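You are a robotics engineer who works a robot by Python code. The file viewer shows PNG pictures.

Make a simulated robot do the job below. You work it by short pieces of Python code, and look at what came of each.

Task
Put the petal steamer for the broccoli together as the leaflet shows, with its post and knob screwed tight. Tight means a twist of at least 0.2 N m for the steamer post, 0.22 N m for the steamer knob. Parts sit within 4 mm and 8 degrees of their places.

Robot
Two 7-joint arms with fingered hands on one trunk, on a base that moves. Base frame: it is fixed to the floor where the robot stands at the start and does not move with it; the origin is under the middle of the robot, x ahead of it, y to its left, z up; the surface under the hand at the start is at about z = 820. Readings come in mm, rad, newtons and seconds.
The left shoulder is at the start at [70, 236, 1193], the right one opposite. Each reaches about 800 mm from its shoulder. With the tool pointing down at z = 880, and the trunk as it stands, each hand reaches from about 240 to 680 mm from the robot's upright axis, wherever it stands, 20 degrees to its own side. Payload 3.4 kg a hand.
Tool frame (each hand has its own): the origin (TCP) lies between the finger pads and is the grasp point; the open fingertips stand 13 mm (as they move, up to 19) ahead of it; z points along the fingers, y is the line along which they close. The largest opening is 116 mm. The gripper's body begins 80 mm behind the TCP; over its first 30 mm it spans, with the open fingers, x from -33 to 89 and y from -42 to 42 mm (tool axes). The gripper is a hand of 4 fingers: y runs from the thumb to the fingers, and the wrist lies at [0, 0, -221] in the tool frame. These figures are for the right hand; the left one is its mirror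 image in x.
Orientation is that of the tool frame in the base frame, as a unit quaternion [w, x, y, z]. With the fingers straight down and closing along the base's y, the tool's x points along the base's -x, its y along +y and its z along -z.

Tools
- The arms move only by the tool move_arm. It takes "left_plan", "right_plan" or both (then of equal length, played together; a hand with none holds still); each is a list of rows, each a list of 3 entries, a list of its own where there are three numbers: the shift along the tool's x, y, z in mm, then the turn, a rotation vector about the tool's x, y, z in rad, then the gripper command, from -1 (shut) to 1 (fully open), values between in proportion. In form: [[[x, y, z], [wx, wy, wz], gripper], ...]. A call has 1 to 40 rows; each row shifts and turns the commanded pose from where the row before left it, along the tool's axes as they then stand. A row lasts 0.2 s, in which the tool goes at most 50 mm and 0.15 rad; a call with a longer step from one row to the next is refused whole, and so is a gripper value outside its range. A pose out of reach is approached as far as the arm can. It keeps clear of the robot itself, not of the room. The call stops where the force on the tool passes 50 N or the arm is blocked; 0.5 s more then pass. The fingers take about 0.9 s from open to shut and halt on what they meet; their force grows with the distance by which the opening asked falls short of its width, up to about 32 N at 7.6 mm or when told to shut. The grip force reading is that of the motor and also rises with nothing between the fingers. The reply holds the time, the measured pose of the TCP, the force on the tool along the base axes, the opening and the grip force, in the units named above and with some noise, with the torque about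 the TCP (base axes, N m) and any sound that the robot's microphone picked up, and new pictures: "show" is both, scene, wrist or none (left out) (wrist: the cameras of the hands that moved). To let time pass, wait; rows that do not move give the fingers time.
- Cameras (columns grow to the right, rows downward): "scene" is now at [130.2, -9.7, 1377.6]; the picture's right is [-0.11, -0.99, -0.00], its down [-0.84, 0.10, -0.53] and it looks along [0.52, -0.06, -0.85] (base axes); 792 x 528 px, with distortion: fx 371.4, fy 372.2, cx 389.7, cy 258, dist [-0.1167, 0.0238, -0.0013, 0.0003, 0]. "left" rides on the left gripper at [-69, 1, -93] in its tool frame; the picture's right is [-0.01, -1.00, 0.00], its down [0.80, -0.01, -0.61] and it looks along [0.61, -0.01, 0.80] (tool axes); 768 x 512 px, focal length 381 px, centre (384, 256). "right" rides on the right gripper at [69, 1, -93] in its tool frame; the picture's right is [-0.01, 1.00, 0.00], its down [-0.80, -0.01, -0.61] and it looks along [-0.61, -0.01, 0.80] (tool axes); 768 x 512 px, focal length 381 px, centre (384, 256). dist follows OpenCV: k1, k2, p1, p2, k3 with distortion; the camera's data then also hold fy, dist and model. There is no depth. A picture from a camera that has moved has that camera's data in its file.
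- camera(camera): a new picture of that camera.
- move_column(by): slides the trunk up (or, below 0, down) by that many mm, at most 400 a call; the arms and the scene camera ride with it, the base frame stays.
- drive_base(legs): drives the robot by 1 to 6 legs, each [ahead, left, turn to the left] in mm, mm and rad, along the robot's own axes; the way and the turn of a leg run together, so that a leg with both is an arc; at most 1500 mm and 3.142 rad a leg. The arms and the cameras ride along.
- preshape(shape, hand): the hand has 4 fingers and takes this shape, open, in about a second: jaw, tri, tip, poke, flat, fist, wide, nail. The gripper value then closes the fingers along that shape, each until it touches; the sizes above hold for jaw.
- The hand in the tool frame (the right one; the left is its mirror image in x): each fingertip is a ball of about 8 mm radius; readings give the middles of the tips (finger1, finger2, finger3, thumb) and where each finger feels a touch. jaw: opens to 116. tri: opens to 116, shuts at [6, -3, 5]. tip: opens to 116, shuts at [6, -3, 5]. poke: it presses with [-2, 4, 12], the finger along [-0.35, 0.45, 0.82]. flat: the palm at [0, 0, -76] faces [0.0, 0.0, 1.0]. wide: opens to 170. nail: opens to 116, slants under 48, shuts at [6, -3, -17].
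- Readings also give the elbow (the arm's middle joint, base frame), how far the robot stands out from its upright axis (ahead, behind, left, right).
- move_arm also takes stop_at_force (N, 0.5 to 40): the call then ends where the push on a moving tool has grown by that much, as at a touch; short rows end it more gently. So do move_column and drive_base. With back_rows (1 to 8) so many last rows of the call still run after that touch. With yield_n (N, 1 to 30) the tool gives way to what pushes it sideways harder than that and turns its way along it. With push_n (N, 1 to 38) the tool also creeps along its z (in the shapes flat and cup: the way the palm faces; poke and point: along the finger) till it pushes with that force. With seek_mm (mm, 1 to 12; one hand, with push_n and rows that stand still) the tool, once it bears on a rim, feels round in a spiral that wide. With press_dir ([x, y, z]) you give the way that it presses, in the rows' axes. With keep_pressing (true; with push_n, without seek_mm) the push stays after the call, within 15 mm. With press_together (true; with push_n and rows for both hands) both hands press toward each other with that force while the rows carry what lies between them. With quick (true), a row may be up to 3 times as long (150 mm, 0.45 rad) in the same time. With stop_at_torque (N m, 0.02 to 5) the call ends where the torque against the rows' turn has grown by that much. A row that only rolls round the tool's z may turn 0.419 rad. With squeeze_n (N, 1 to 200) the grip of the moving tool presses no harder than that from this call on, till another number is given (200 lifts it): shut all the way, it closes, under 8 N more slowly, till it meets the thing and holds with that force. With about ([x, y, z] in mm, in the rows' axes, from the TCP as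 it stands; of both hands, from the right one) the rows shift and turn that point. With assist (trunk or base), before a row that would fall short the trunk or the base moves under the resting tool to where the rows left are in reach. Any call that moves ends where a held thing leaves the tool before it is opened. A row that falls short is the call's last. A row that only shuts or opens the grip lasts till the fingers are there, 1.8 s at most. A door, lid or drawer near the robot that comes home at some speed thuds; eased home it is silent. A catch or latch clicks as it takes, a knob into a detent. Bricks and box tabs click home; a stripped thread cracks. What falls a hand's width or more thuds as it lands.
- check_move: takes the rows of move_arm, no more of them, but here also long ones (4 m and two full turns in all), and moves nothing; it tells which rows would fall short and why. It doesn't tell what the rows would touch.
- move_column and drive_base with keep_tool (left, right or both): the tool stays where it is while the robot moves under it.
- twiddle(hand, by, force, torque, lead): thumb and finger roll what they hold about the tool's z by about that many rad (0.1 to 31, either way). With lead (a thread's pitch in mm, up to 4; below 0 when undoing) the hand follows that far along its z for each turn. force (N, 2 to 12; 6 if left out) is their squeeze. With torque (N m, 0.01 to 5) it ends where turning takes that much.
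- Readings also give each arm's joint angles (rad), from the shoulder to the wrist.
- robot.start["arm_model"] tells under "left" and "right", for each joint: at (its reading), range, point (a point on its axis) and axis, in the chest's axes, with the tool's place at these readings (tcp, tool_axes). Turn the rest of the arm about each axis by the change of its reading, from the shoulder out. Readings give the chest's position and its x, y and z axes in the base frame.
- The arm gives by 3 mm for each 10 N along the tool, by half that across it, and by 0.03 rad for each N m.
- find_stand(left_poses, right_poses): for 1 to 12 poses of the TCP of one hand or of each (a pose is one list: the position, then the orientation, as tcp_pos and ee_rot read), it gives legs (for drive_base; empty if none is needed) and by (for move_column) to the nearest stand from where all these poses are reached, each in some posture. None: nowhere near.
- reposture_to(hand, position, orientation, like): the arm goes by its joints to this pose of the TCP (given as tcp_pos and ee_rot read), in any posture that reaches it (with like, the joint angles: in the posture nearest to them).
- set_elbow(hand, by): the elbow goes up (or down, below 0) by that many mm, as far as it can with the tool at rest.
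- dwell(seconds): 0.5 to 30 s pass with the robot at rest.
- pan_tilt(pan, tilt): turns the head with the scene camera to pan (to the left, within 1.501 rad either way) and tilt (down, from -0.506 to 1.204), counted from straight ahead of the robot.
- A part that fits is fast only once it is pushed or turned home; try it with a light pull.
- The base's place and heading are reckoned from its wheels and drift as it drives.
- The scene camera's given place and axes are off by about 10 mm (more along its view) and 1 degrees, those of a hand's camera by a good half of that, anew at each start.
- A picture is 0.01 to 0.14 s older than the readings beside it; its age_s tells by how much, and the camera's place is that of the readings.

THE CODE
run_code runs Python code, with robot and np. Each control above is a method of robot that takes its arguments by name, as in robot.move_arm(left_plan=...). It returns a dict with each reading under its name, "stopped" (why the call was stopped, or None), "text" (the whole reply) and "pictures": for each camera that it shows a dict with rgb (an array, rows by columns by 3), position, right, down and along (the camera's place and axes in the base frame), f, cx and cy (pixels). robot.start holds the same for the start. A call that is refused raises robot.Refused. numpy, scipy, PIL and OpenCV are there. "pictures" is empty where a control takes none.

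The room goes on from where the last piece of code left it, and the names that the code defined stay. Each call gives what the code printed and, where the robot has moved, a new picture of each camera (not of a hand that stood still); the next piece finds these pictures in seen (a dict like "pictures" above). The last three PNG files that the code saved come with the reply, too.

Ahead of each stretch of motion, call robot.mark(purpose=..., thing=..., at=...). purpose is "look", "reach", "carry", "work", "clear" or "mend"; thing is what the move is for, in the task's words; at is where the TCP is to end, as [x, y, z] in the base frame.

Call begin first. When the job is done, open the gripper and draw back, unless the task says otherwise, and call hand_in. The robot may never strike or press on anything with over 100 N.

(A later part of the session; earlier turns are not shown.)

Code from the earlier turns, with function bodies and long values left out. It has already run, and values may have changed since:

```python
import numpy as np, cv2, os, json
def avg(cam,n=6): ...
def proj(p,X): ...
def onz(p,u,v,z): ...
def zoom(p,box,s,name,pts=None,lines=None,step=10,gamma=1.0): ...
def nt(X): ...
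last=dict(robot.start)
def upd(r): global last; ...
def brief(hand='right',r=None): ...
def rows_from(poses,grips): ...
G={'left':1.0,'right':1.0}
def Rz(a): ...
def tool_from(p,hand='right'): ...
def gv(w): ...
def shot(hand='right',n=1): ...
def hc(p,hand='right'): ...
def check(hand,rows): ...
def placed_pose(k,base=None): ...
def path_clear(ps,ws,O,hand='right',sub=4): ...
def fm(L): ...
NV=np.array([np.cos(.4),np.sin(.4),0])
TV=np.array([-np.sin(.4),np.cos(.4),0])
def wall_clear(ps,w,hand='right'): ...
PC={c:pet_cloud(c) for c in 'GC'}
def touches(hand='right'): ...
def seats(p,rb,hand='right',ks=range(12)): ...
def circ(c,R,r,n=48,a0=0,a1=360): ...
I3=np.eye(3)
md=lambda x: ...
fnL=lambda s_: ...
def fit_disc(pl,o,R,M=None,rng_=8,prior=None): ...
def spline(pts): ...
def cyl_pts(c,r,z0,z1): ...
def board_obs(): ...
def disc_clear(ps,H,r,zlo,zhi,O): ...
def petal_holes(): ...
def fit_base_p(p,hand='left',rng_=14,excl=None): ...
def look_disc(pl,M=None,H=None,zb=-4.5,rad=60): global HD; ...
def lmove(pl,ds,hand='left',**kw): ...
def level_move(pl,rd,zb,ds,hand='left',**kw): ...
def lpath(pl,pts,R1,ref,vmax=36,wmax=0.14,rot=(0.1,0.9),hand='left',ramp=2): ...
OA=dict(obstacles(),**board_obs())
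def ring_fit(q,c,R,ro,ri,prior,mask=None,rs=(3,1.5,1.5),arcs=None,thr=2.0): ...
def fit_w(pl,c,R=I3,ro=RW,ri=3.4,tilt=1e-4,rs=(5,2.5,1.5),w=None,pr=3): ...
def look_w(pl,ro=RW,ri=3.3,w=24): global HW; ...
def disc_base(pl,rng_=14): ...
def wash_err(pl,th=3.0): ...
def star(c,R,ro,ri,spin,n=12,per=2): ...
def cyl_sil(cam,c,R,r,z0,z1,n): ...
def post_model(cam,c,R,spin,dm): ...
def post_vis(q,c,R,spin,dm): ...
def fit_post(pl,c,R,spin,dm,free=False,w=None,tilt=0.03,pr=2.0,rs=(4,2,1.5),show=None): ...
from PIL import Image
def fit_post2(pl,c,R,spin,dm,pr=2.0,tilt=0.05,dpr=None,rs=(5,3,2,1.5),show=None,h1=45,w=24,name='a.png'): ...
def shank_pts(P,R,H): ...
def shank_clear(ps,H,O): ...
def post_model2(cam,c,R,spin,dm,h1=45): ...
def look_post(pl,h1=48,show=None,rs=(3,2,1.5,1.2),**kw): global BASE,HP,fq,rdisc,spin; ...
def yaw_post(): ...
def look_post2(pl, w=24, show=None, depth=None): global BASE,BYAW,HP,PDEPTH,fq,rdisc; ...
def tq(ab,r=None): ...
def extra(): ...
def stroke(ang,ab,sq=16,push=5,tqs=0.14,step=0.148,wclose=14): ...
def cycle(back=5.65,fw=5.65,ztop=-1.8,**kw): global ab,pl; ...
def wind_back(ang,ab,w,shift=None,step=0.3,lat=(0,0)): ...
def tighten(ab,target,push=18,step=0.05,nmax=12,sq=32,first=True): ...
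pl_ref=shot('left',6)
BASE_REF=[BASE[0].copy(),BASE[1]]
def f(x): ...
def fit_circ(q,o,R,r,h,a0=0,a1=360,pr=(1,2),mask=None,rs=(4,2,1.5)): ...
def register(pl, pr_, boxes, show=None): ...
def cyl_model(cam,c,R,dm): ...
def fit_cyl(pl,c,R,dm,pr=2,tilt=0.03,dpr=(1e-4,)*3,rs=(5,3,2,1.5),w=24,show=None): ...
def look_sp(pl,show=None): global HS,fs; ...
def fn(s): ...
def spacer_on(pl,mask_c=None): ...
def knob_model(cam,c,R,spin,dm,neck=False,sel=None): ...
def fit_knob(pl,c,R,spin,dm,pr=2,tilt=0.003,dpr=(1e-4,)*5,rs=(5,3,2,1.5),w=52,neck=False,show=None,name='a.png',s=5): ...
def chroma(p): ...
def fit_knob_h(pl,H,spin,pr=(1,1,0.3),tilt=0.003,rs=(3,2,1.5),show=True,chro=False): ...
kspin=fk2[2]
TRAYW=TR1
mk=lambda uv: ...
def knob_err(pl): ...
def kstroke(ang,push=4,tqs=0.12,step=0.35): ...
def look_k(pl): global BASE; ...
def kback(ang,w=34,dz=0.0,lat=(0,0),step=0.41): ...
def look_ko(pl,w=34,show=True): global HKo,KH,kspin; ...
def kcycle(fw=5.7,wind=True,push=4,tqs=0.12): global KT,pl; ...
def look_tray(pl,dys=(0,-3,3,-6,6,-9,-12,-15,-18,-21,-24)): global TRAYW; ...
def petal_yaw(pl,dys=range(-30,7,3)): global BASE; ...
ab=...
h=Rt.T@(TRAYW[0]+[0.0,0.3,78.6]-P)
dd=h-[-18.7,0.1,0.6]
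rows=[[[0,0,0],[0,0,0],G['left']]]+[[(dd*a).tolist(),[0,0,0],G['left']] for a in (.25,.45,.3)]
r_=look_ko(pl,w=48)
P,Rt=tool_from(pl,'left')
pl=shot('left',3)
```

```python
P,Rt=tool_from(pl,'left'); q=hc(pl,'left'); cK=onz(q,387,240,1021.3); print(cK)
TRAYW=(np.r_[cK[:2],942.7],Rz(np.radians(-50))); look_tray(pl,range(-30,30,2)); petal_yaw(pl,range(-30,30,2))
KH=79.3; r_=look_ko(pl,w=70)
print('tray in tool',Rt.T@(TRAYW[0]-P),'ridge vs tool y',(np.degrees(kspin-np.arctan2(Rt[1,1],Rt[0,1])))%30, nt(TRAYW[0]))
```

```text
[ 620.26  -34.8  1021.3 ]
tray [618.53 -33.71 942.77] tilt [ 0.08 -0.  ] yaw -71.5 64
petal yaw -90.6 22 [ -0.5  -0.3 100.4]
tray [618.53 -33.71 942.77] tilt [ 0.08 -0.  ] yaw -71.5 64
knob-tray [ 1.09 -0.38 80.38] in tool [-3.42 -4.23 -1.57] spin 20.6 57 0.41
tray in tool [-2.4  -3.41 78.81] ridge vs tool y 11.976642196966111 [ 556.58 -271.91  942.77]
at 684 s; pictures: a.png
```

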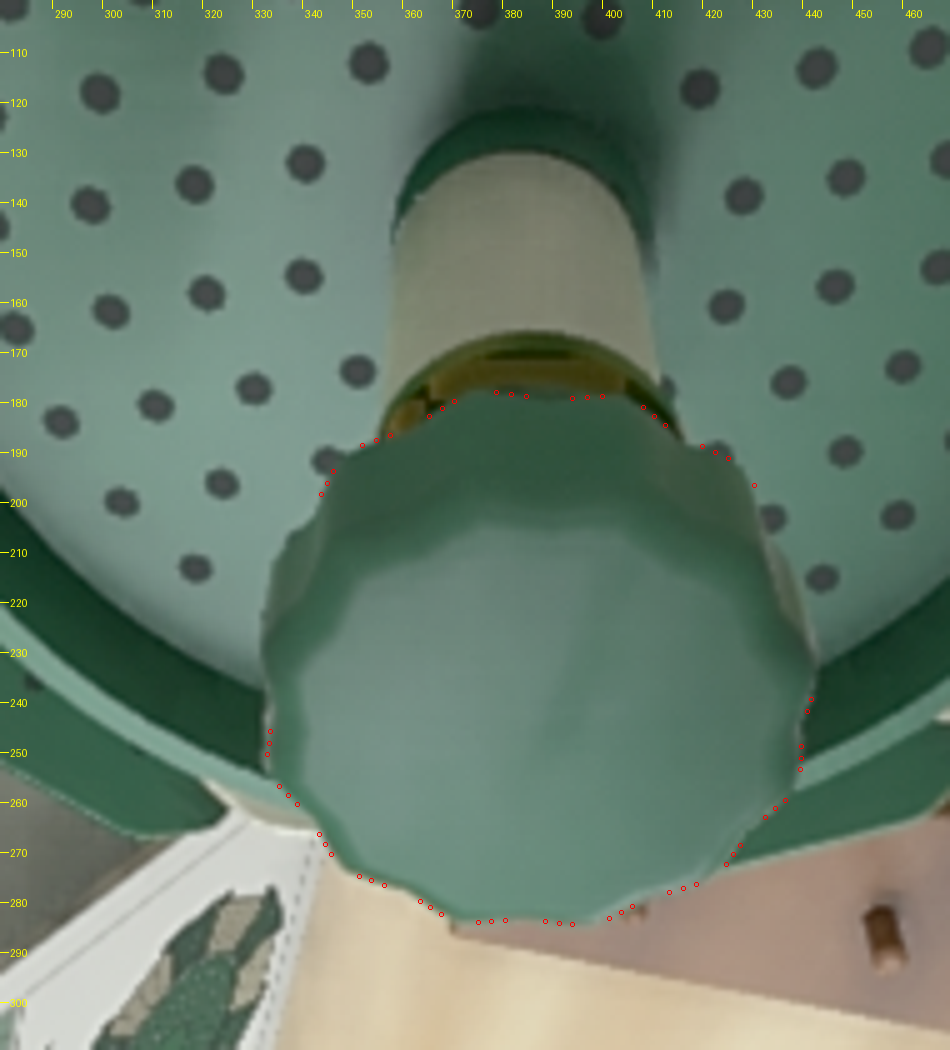

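```python
h=np.array([-2.4,-4.1,-0.2]); dd=h-[-18.7,0.1,0.3]; G['left']=gv(46)
robot.mark(purpose='reach',thing='steamer knob',at=(P+Rt@dd).tolist())
upd(robot.move_arm(left_plan=[[(dd*a).tolist(),[0,0,0],g] for a,g in ((.25,gv(62)),(.45,gv(54)),(.3,gv(46)))])); brief('left'); shot('left'); pl=shot('left',4); KH=79.8; r_=look_ko(pl,w=46,show=False); P,Rt=tool_from(pl,'left'); q=hc(pl,'left')
zoom(pl,(280,60,470,270),5,'a.png',gamma=0.7,pts=proj(q,knob_model(q['position'],*r_[:4],False,knob_model(q['position'],*r_[:4]))[0]))
print('tray in tool',Rt.T@(TRAYW[0]-P),'axis at knob',Rt.T@(TRAYW[0]+[0,0,79]-P),'ridge vs tool y',(np.degrees(kspin-np.arctan2(Rt[1,1],Rt[0,1])))%30)
```

```text
t 685.3 stop None P [607.3, -18.4, 1021.6] F [-0.5, 0.2, -0.3] T [-0.01, -0.03, 0.0] open 38.1 gf 0.0
   q [1.473, 0.209, -1.676, 1.412, -1.632, 1.431, -1.648] chest [171.0, -191.1, 1319.0] []
tray [618.37 -33.41 943.04] tilt [ 0.   -0.12] yaw -71.4 50
knob-tray [ 0.91 -0.31 80.28] in tool [-19.38  -0.34  -1.49] spin 20.9 59 0.62
tray in tool [-18.58   0.43  78.79] axis at knob [-18.57  -0.84  -0.2 ] ridge vs tool y 12.1776541279742
at 685 s; pictures: scene, left, a.png
```

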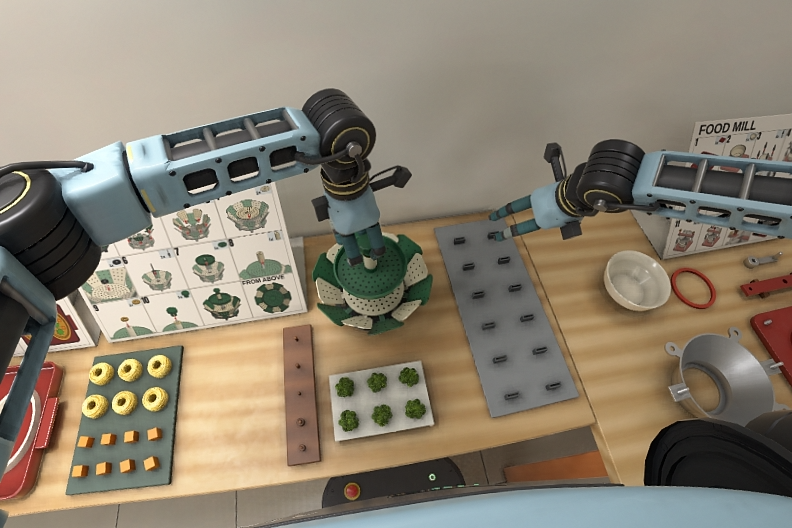

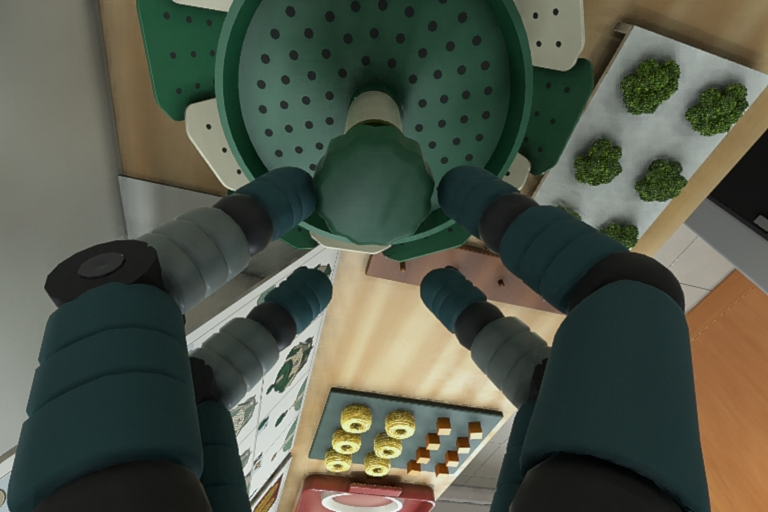

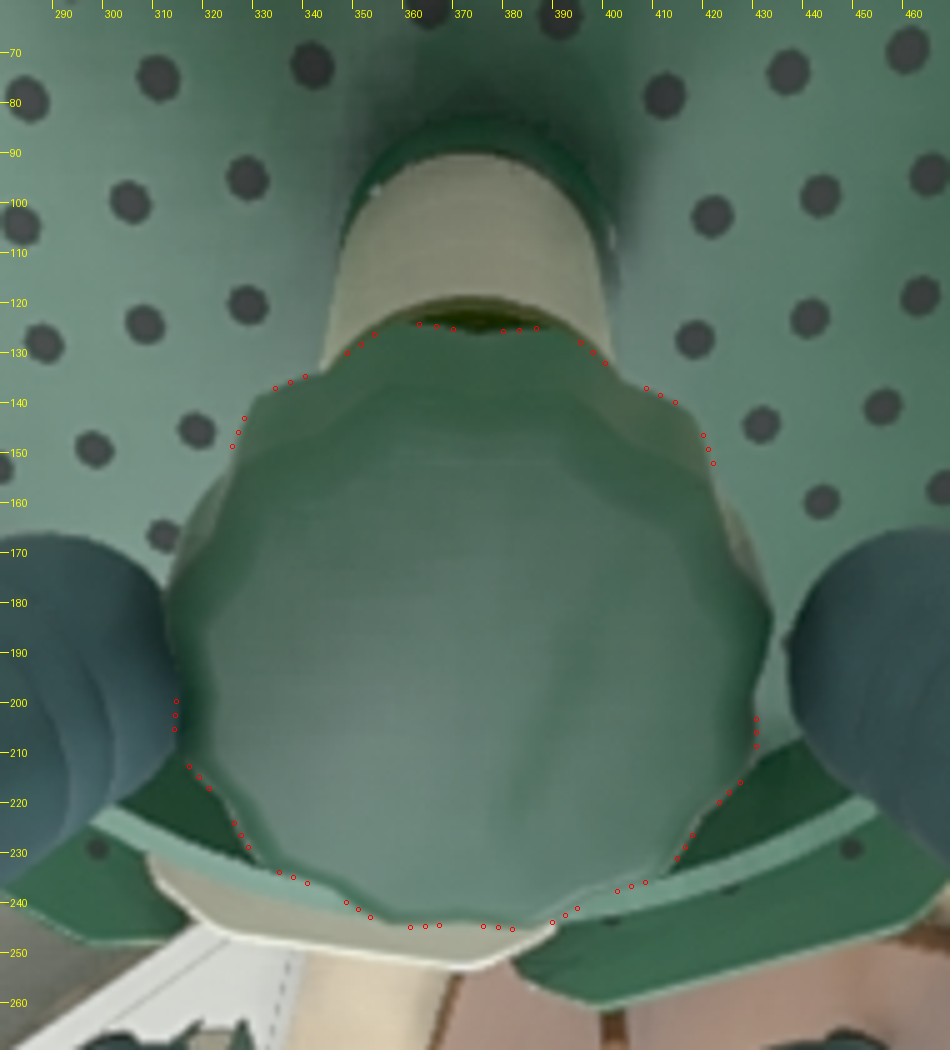

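```python
robot.mark(purpose='work',thing='steamer knob',at=last['left_tcp_pos'])
ks0=np.degrees(kspin)%30; G['left']=gv(16)
upd(robot.move_arm(left_plan=[[[0,0,0],[0,0,0],G['left']]],squeeze_n=32)); brief('left')
tc=touches('left')
if tc[0] is not None and tc[3] is not None and last['left_grasp_force']>25:
    ab=[-18.6,0.0,4.0]
    log=tighten(ab,0.32,push=21,step=0.05,nmax=6,first=True)
    shot('left'); pl=shot('left',3); look_tray(pl,(0,-3,-6,-9,-12,-15,-18)); petal_yaw(pl,range(-20,4,3)); P,Rt=tool_from(pl,'left'); print('tray in tool',Rt.T@(TRAYW[0]-P)); KH=79.8; r_=look_ko(pl,w=32); print(ks0)
```

```text
t 686.6 stop None P [607.9, -18.0, 1022.2] F [0.3, 0.4, -0.4] T [0.09, -0.08, 0.0] open 24.8 gf 32.1
   q [1.475, 0.211, -1.677, 1.417, -1.634, 1.431, -1.644] chest [171.0, -191.1, 1318.9] ['left_touch: [[-18.1, 17.3, 4.4], -, -, [-18.6, -14.7, 4.0]]']
t 687.6 stop None P [606.7, -18.5, 1020.3] F [-1.0, 2.8, 21.2] T [-0.22, -0.35, 0.02] open 24.8 gf 32.2
   q [1.466, 0.213, -1.677, 1.412, -1.641, 1.414, -1.649] chest [166.3, -192.0, 1319.6] ['left_touch: [[-18.2, 17.4, 4.9], -, -, [-18.8, -15.3, 3.9]]']
zero 0.002
0 t 688.5 torque 0.12 Tz 0.14 F [-1.2, 3.5, 20.1] j7 -1.695 open 24.8 32.4 [[-18.4, 17.4, 5.1], None, None, [-19.2, -16.2, 4.2]] None []
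1 t 689.3 torque 0.253 Tz 0.27 F [-1.2, 3.5, 20.2] j7 -1.744 open 24.8 31.9 [[-19.2, 16.8, 5.2], None, None, [-18.3, -14.9, 4.1]] None []
2 t 690.1 torque 0.296 Tz 0.3 F [-1.0, 2.1, 19.7] j7 -1.792 open 24.8 32.5 [[-18.7, 16.4, 5.0], None, None, [-19.1, -14.9, 3.8]] None []
3 t 691.1 torque 0.349 Tz 0.36 F [-1.2, 3.6, 20.0] j7 -1.854 open 24.8 32.1 [[-19.3, 17.3, 5.2], None, None, [-19.1, -15.0, 4.7]] None []
tray [617.35 -33.26 943.08] tilt [ 0.21 -0.13] yaw -72.2 51
petal yaw -91.28 17 [-0.1 -0.5 99.9]
tray in tool [-17.51   0.47  77.31]
tray [617.35 -33.26 943.08] tilt [ 0.21 -0.13] yaw -72.2 51
knob-tray [ 1.03 -0.41 80.4 ] in tool [-19.84   0.34  -3.06] spin 13.8 50 0.46
20.875177446579027
at 691 s; pictures: scene, left, a.png
```

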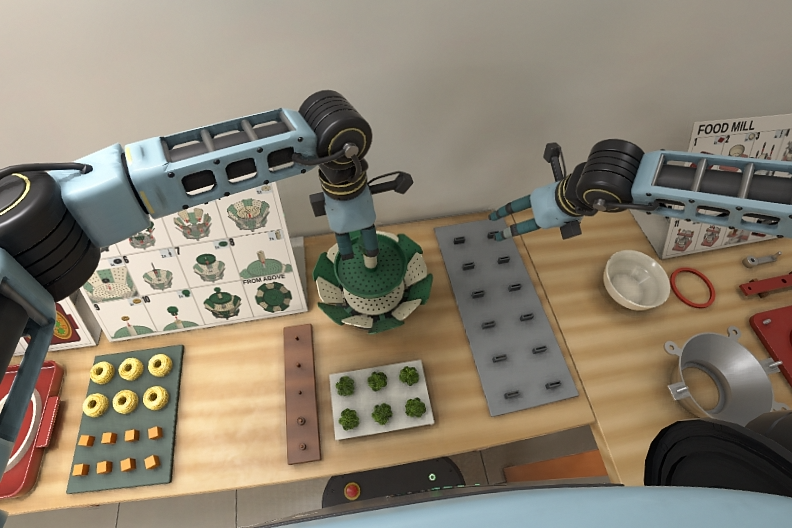

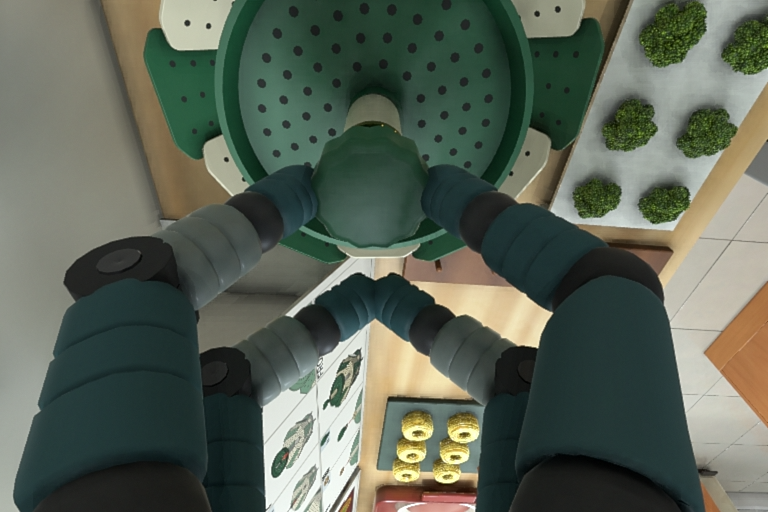

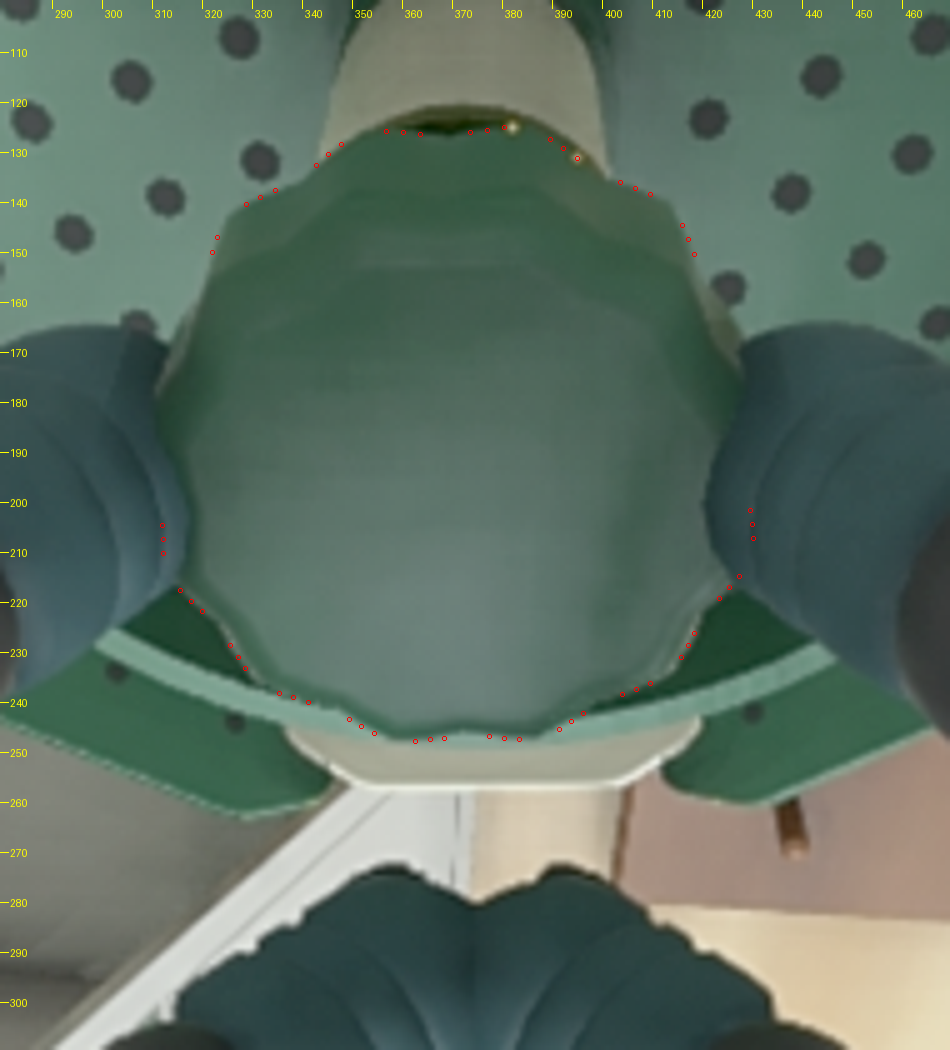

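```python
robot.mark(purpose='clear',thing='steamer knob',at=[600,40,1110])
upd(robot.move_arm(left_plan=[[[0,0,0],[0,0,-0.025],G['left']]]*2+[[[0,0,0],[0,0,0],G['left']]]*2,about=ab,push_n=1)); brief('left'); print(tq(ab),extra())
G['left']=gv(70); upd(robot.move_arm(left_plan=[[[0,0,0],[0,0,0],G['left']]])); brief('left'); print(last['left_fingertips'])
pl=shot('left',3); look_tray(pl,(0,-3,-6,3)); petal_yaw(pl,range(-8,4,2)); KH=79.8; r_=look_ko(pl,w=70)
```

```text
t 692.0 stop None P [608.4, -16.8, 1022.1] F [0.2, 0.9, 1.9] T [0.03, -0.15, 0.07] open 24.3 gf 32.2
   q [1.473, 0.211, -1.677, 1.407, -1.632, 1.424, -1.805] chest [169.2, -192.3, 1318.2] ['left_touch: [[-19.1, 16.8, 4.4], -, -, [-19.2, -15.2, 3.9]]']
0.058 ["left joints allow a turn about the tool's z of: [1.047, -4.887]"]
t 693.3 stop None P [608.1, -16.9, 1020.8] F [-0.6, -0.2, 0.5] T [0.01, 0.01, 0.01] open 70.5 gf 0.1
   q [1.471, 0.211, -1.679, 1.403, -1.63, 1.426, -1.812] chest [169.7, -192.5, 1318.4] []
[[-18.8, 42.3, 4.4], [18.8, 42.9, 5.8], [19.4, -41.9, 5.0], [-18.8, -42.7, 4.8]]
tray [618.82 -34.67 942.5 ] tilt [-0.06  0.03] yaw -72.1 53
petal yaw -91.37 15 [ -0.6  -0.1 100.2]
tray [618.82 -34.67 942.5 ] tilt [-0.06  0.03] yaw -72.1 53
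knob-tray [ 0.71 -0.06 80.1 ] in tool [-20.02   0.94  -2.8 ] spin 15.3 58 0.36
at 693 s; pictures: scene, left, a.png
```

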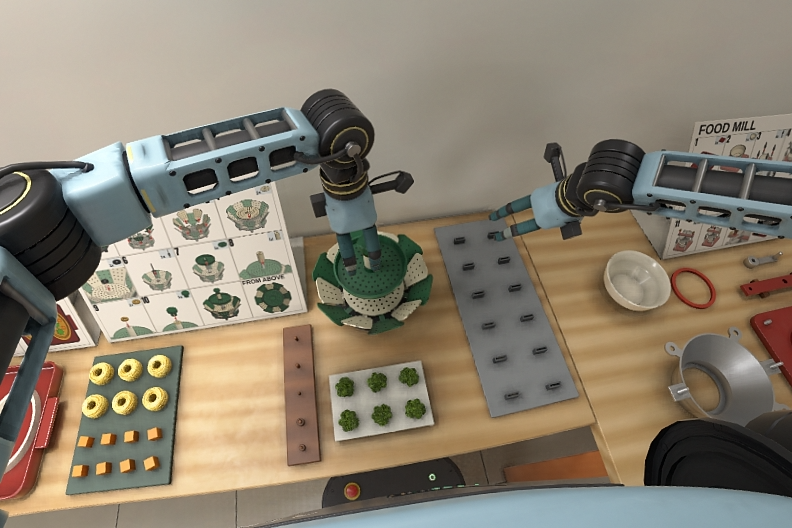

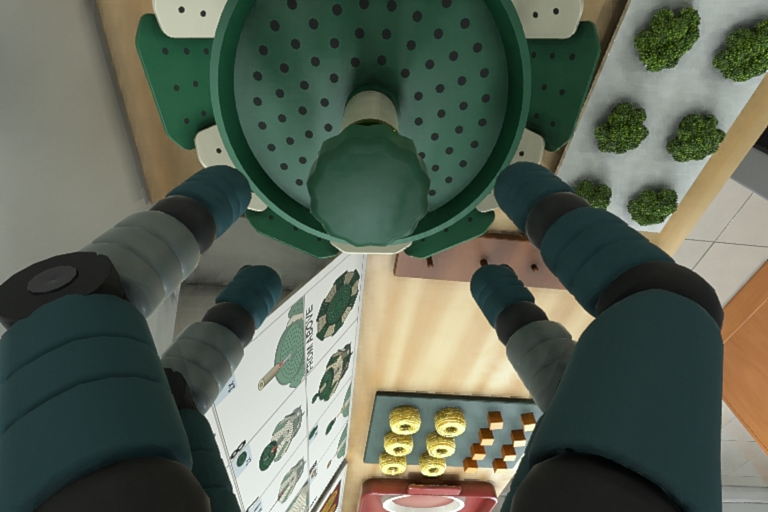

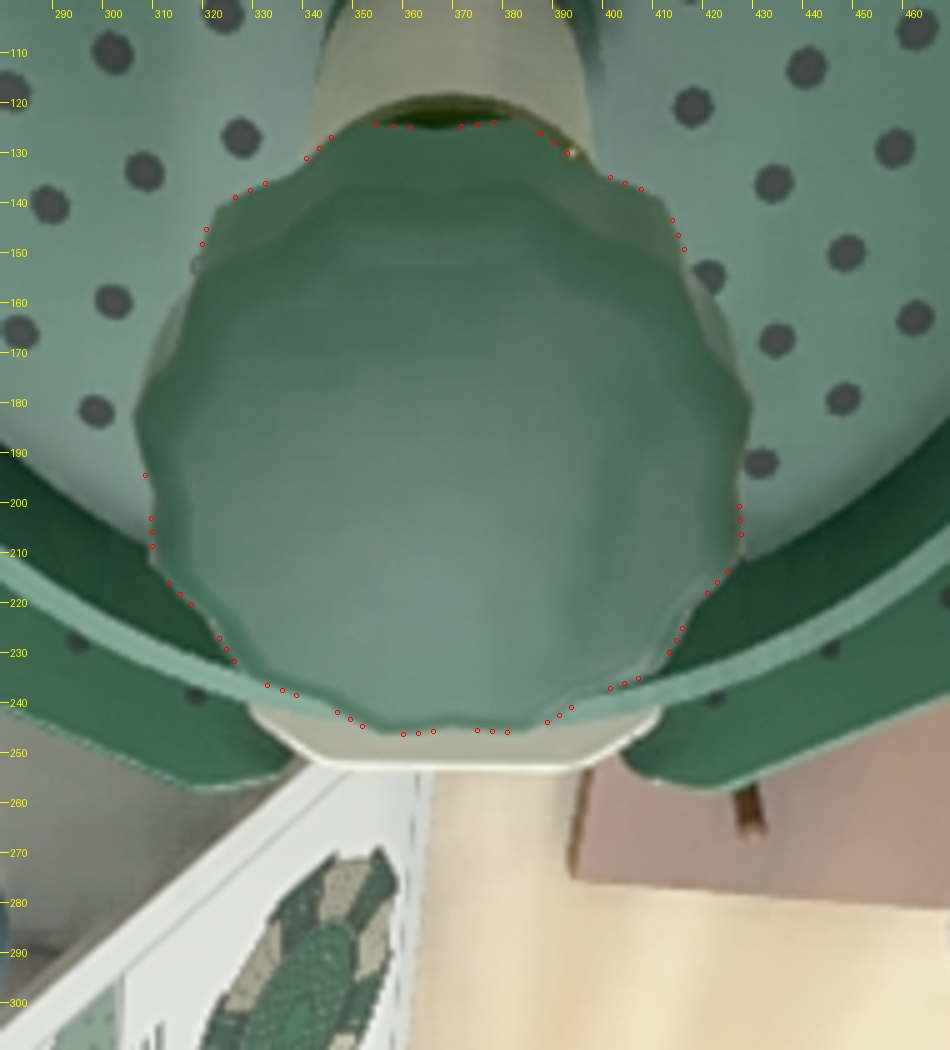

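```python
P,Rt=tool_from(pl,'left'); G['left']=1.0
ps=lpath(pl,[P+[0,0,25],P+[0,0,52]+15*TV-8*NV,P+[0,0,66]+90*TV-55*NV,P+[0,0,60]+200*TV-120*NV],Rt,np.zeros(3),vmax=36,ramp=2)
Of={'leaf':OA['leaf'],'knob':np.concatenate([circ(r_[0]-[0,0,z],I3,17.7,24)[0] for z in (0,6,11)])}
print(fm(path_clear(ps,116,Of,'left')),wall_clear(ps,116,'left')); rows=rows_from(ps,[1.0]*len(ps)); t=check('left',rows); print(t[:60])
if 'short' not in t:
    robot.mark(purpose='clear',thing='steamer knob',at=ps[-1][0].tolist())
    upd(robot.move_arm(left_plan=rows)); brief('left')
    sc=avg('scene',8); zoom(sc,(300,215,450,350),8,'a.png',gamma=0.8,step=0); pr=shot('right',3); Image.fromarray(pr['rgb']).save('b.png')
    s0=robot.start['pictures']['scene']['rgb']; Image.fromarray(np.vstack([s0,sc['rgb']])).save('c.png')
```

```text
[(36.7, 'knob', 'f1.mid', 0.0), (60.8, 'leaf', 'f2.nail', 4.0)] 106.7
every row is in reach
left fingertips at the last pose, as n
t 696.0 stop None P [419.0, 120.9, 1081.9] F [0.0, 0.2, 0.3] T [0.01, 0.04, 0.01] open 116.1 gf 0.1
   q [1.555, 1.103, -1.611, 2.304, -1.595, 1.532, -1.81] chest [169.0, -190.3, 1319.4] []
at 696 s; pictures: scene, left, a.png, b.png, c.png
```

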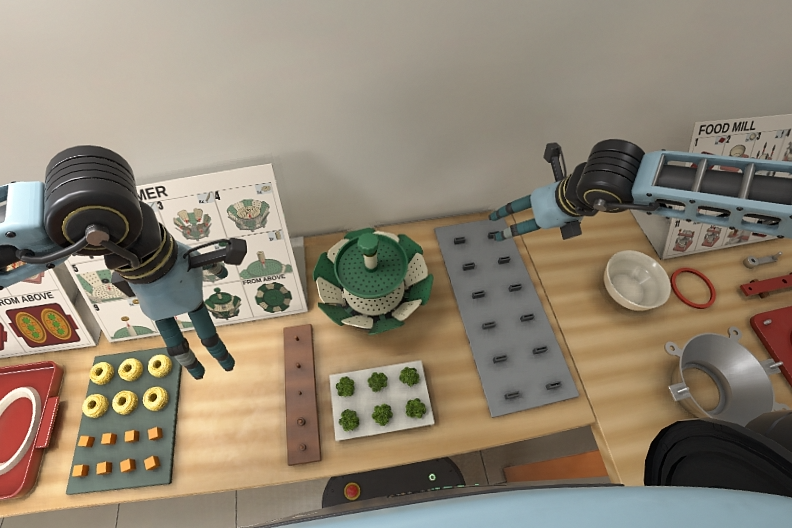

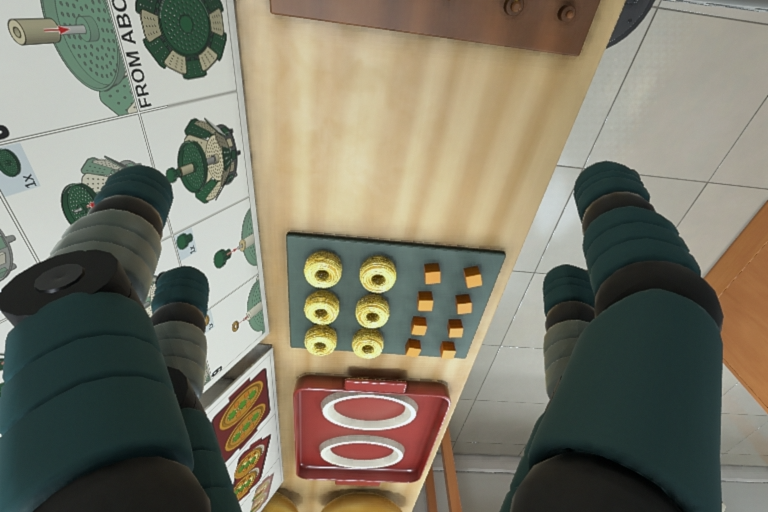

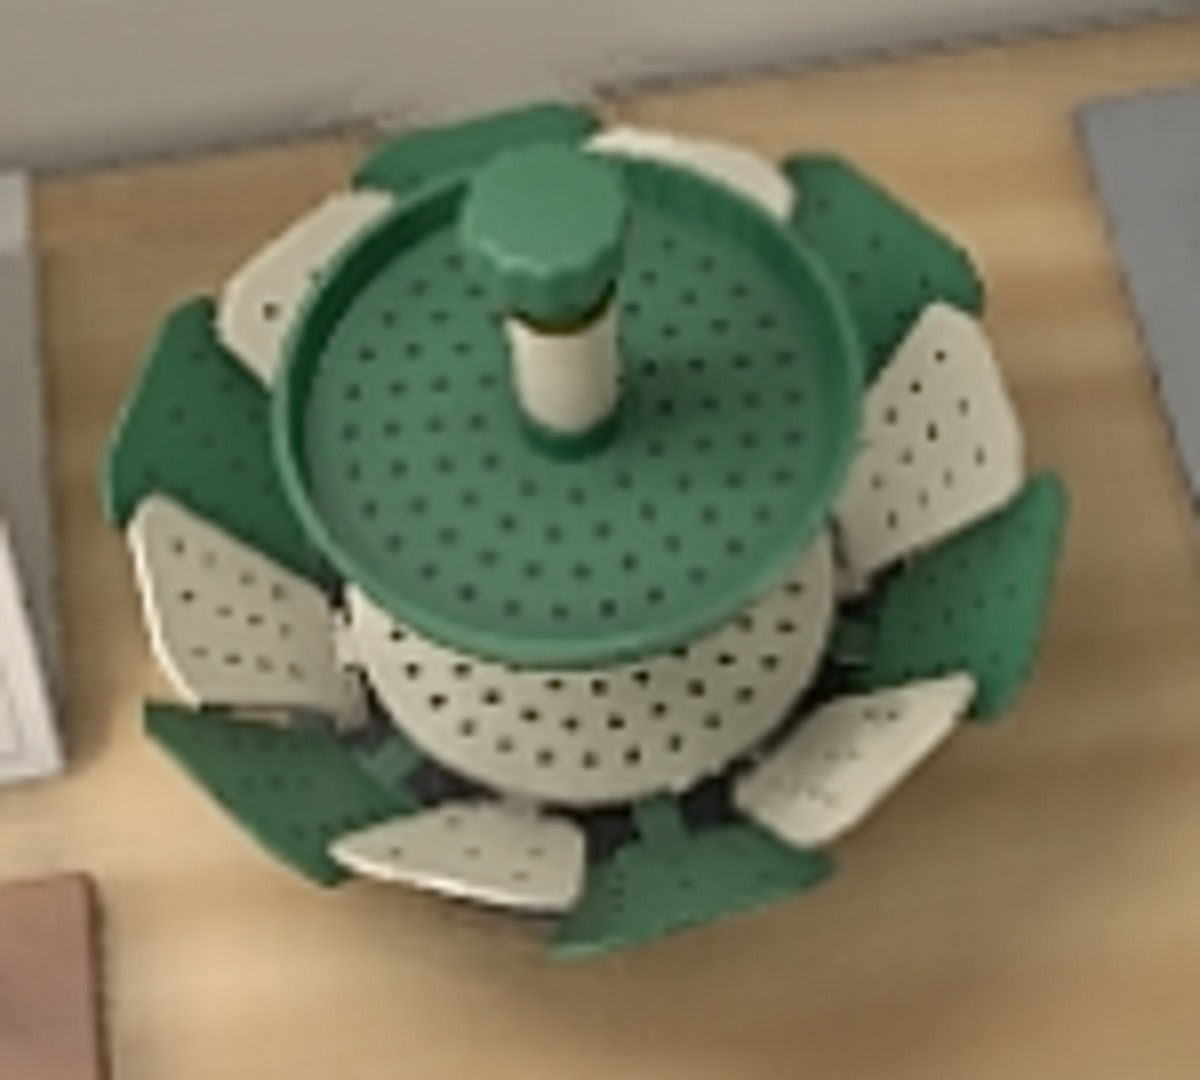

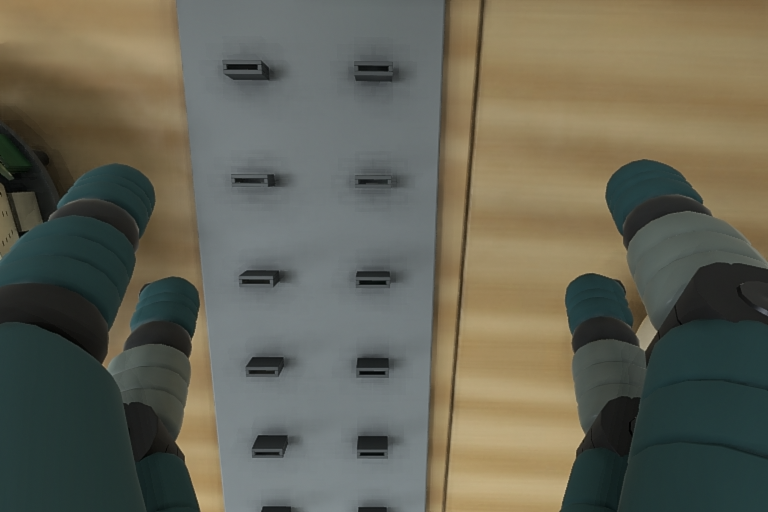

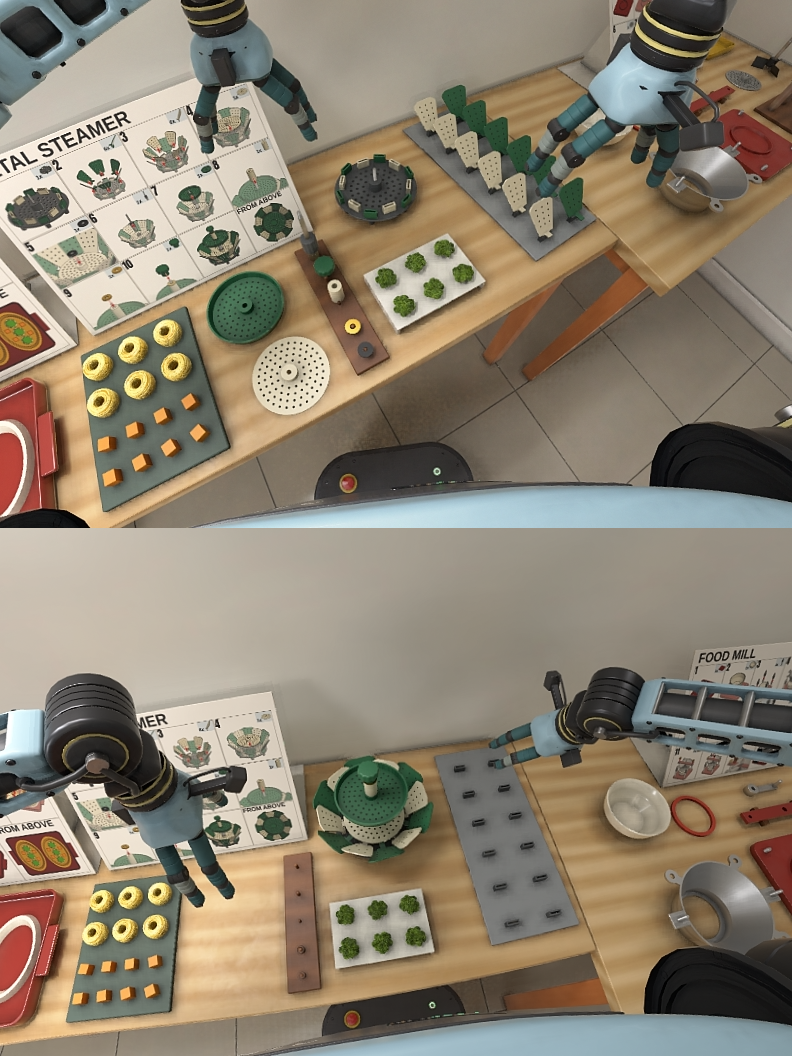

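```python
print('after the bump:'); seats(pl_ref,(BASE_REF[0],Rz(np.radians(-23.0))),'left')
s0=robot.start['pictures']['scene']
for nm,a,b,z in (('rack near-left',(537,260),(491,415),825),('rack far-left',(403,128),(436,227),825),('board near-left',(358,373),(288,464),831),('broc near-left',(398,330),(335,440),845),('broc near-right',(485,284),(434,424),845),('leaflet corner',(313,238),(305,314),821),('stud/knob',(376,188),(369,242),None)):
    A=onz(s0,*a,z or 845); B_=onz(sc,*b,z or 1022); print(nm,A[:2].round(0),B_[:2].round(0),round(float(np.linalg.norm((A-B_)[:2]))))
# model of the seated petals laid over the last scene picture
o=onz(sc,371.5,266,942.6)-[0,0,100.2]; pts=[]
qs=dict(sc); Mx=[]
for k in range(12):
    oo,RR=placed_pose(k,[np.zeros(3),0.0]); Mx.append(oo+PC['G' if k%2==0 else 'C']@RR.T)
from scipy.spatial import ConvexHull
lines=[]
for X in Mx:
    X=X[X[:,2]>30]; uv=proj(sc,o+X@Rz(np.radians(-91.3)).T); hh_=ConvexHull(uv).vertices; lines.append(uv[np.r_[hh_,hh_[0]]])
zoom(sc,(300,215,450,350),8,'a.png',gamma=0.8,step=0,lines=lines)
```

```text
after the bump:
4 G tip [ -0.8  -0.  -15.2] toe z 19.5 ypr [ 0.  -0.2  0.1] 12 0.05
5 C tip [ -0.7   0.1 -15.3] toe z 19.4 ypr [ 0.  -0.   0.2] 11 0.03
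6 G tip [ -0.6   0.3 -14.9] toe z 19.7 ypr [-0.1 -0.1 -0.1] 7 0.04
7 C tip [ -0.1   0.3 -15.1] toe z 19.6 ypr [ 0.  -0.4  0.1] 12 0.05
8 G tip [  0.1   0.3 -14.9] toe z 19.7 ypr [-0.1 -0.5 -0.1] 11 0.04
9 C tip [  0.1   0.  -15.2] toe z 19.5 ypr [0.2 0.  0. ] 7 0.03
10 G tip [  0.2   0.1 -14.5] toe z 20.1 ypr [-0.  -0.5 -0.2] 12 0.04
11 C tip [ -0.   -0.2 -15. ] toe z 19.7 ypr [ 0.  -0.1 -0.1] 8 0.02
rack near-left [ 437. -308.] [ 439. -299.] 9
rack far-left [ 813. -119.] [ 822. -133.] 17
board near-left [276.  21.] [280.  17.] 6
broc near-left [330. -45.] [335. -49.] 6
broc near-right [ 392. -196.] [ 399. -203.] 10
leaflet corner [533.  86.] [547.  85.] 14
stud/knob [619. -39.] [613. -40.] 6
at 696 s; pictures: a.png
```

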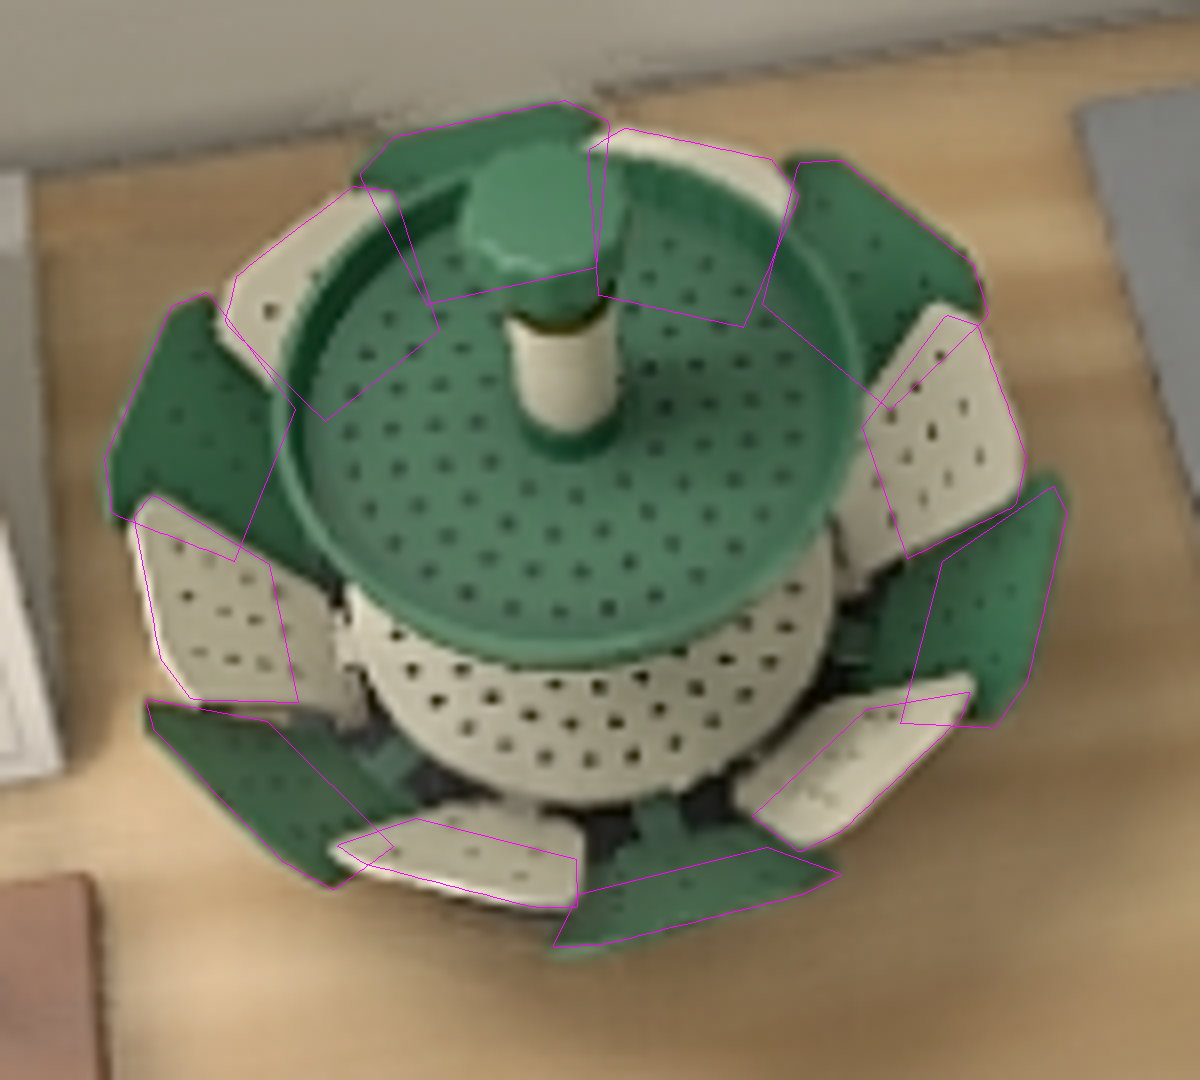

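Request:
hand_in()

```text
Handed in.
```

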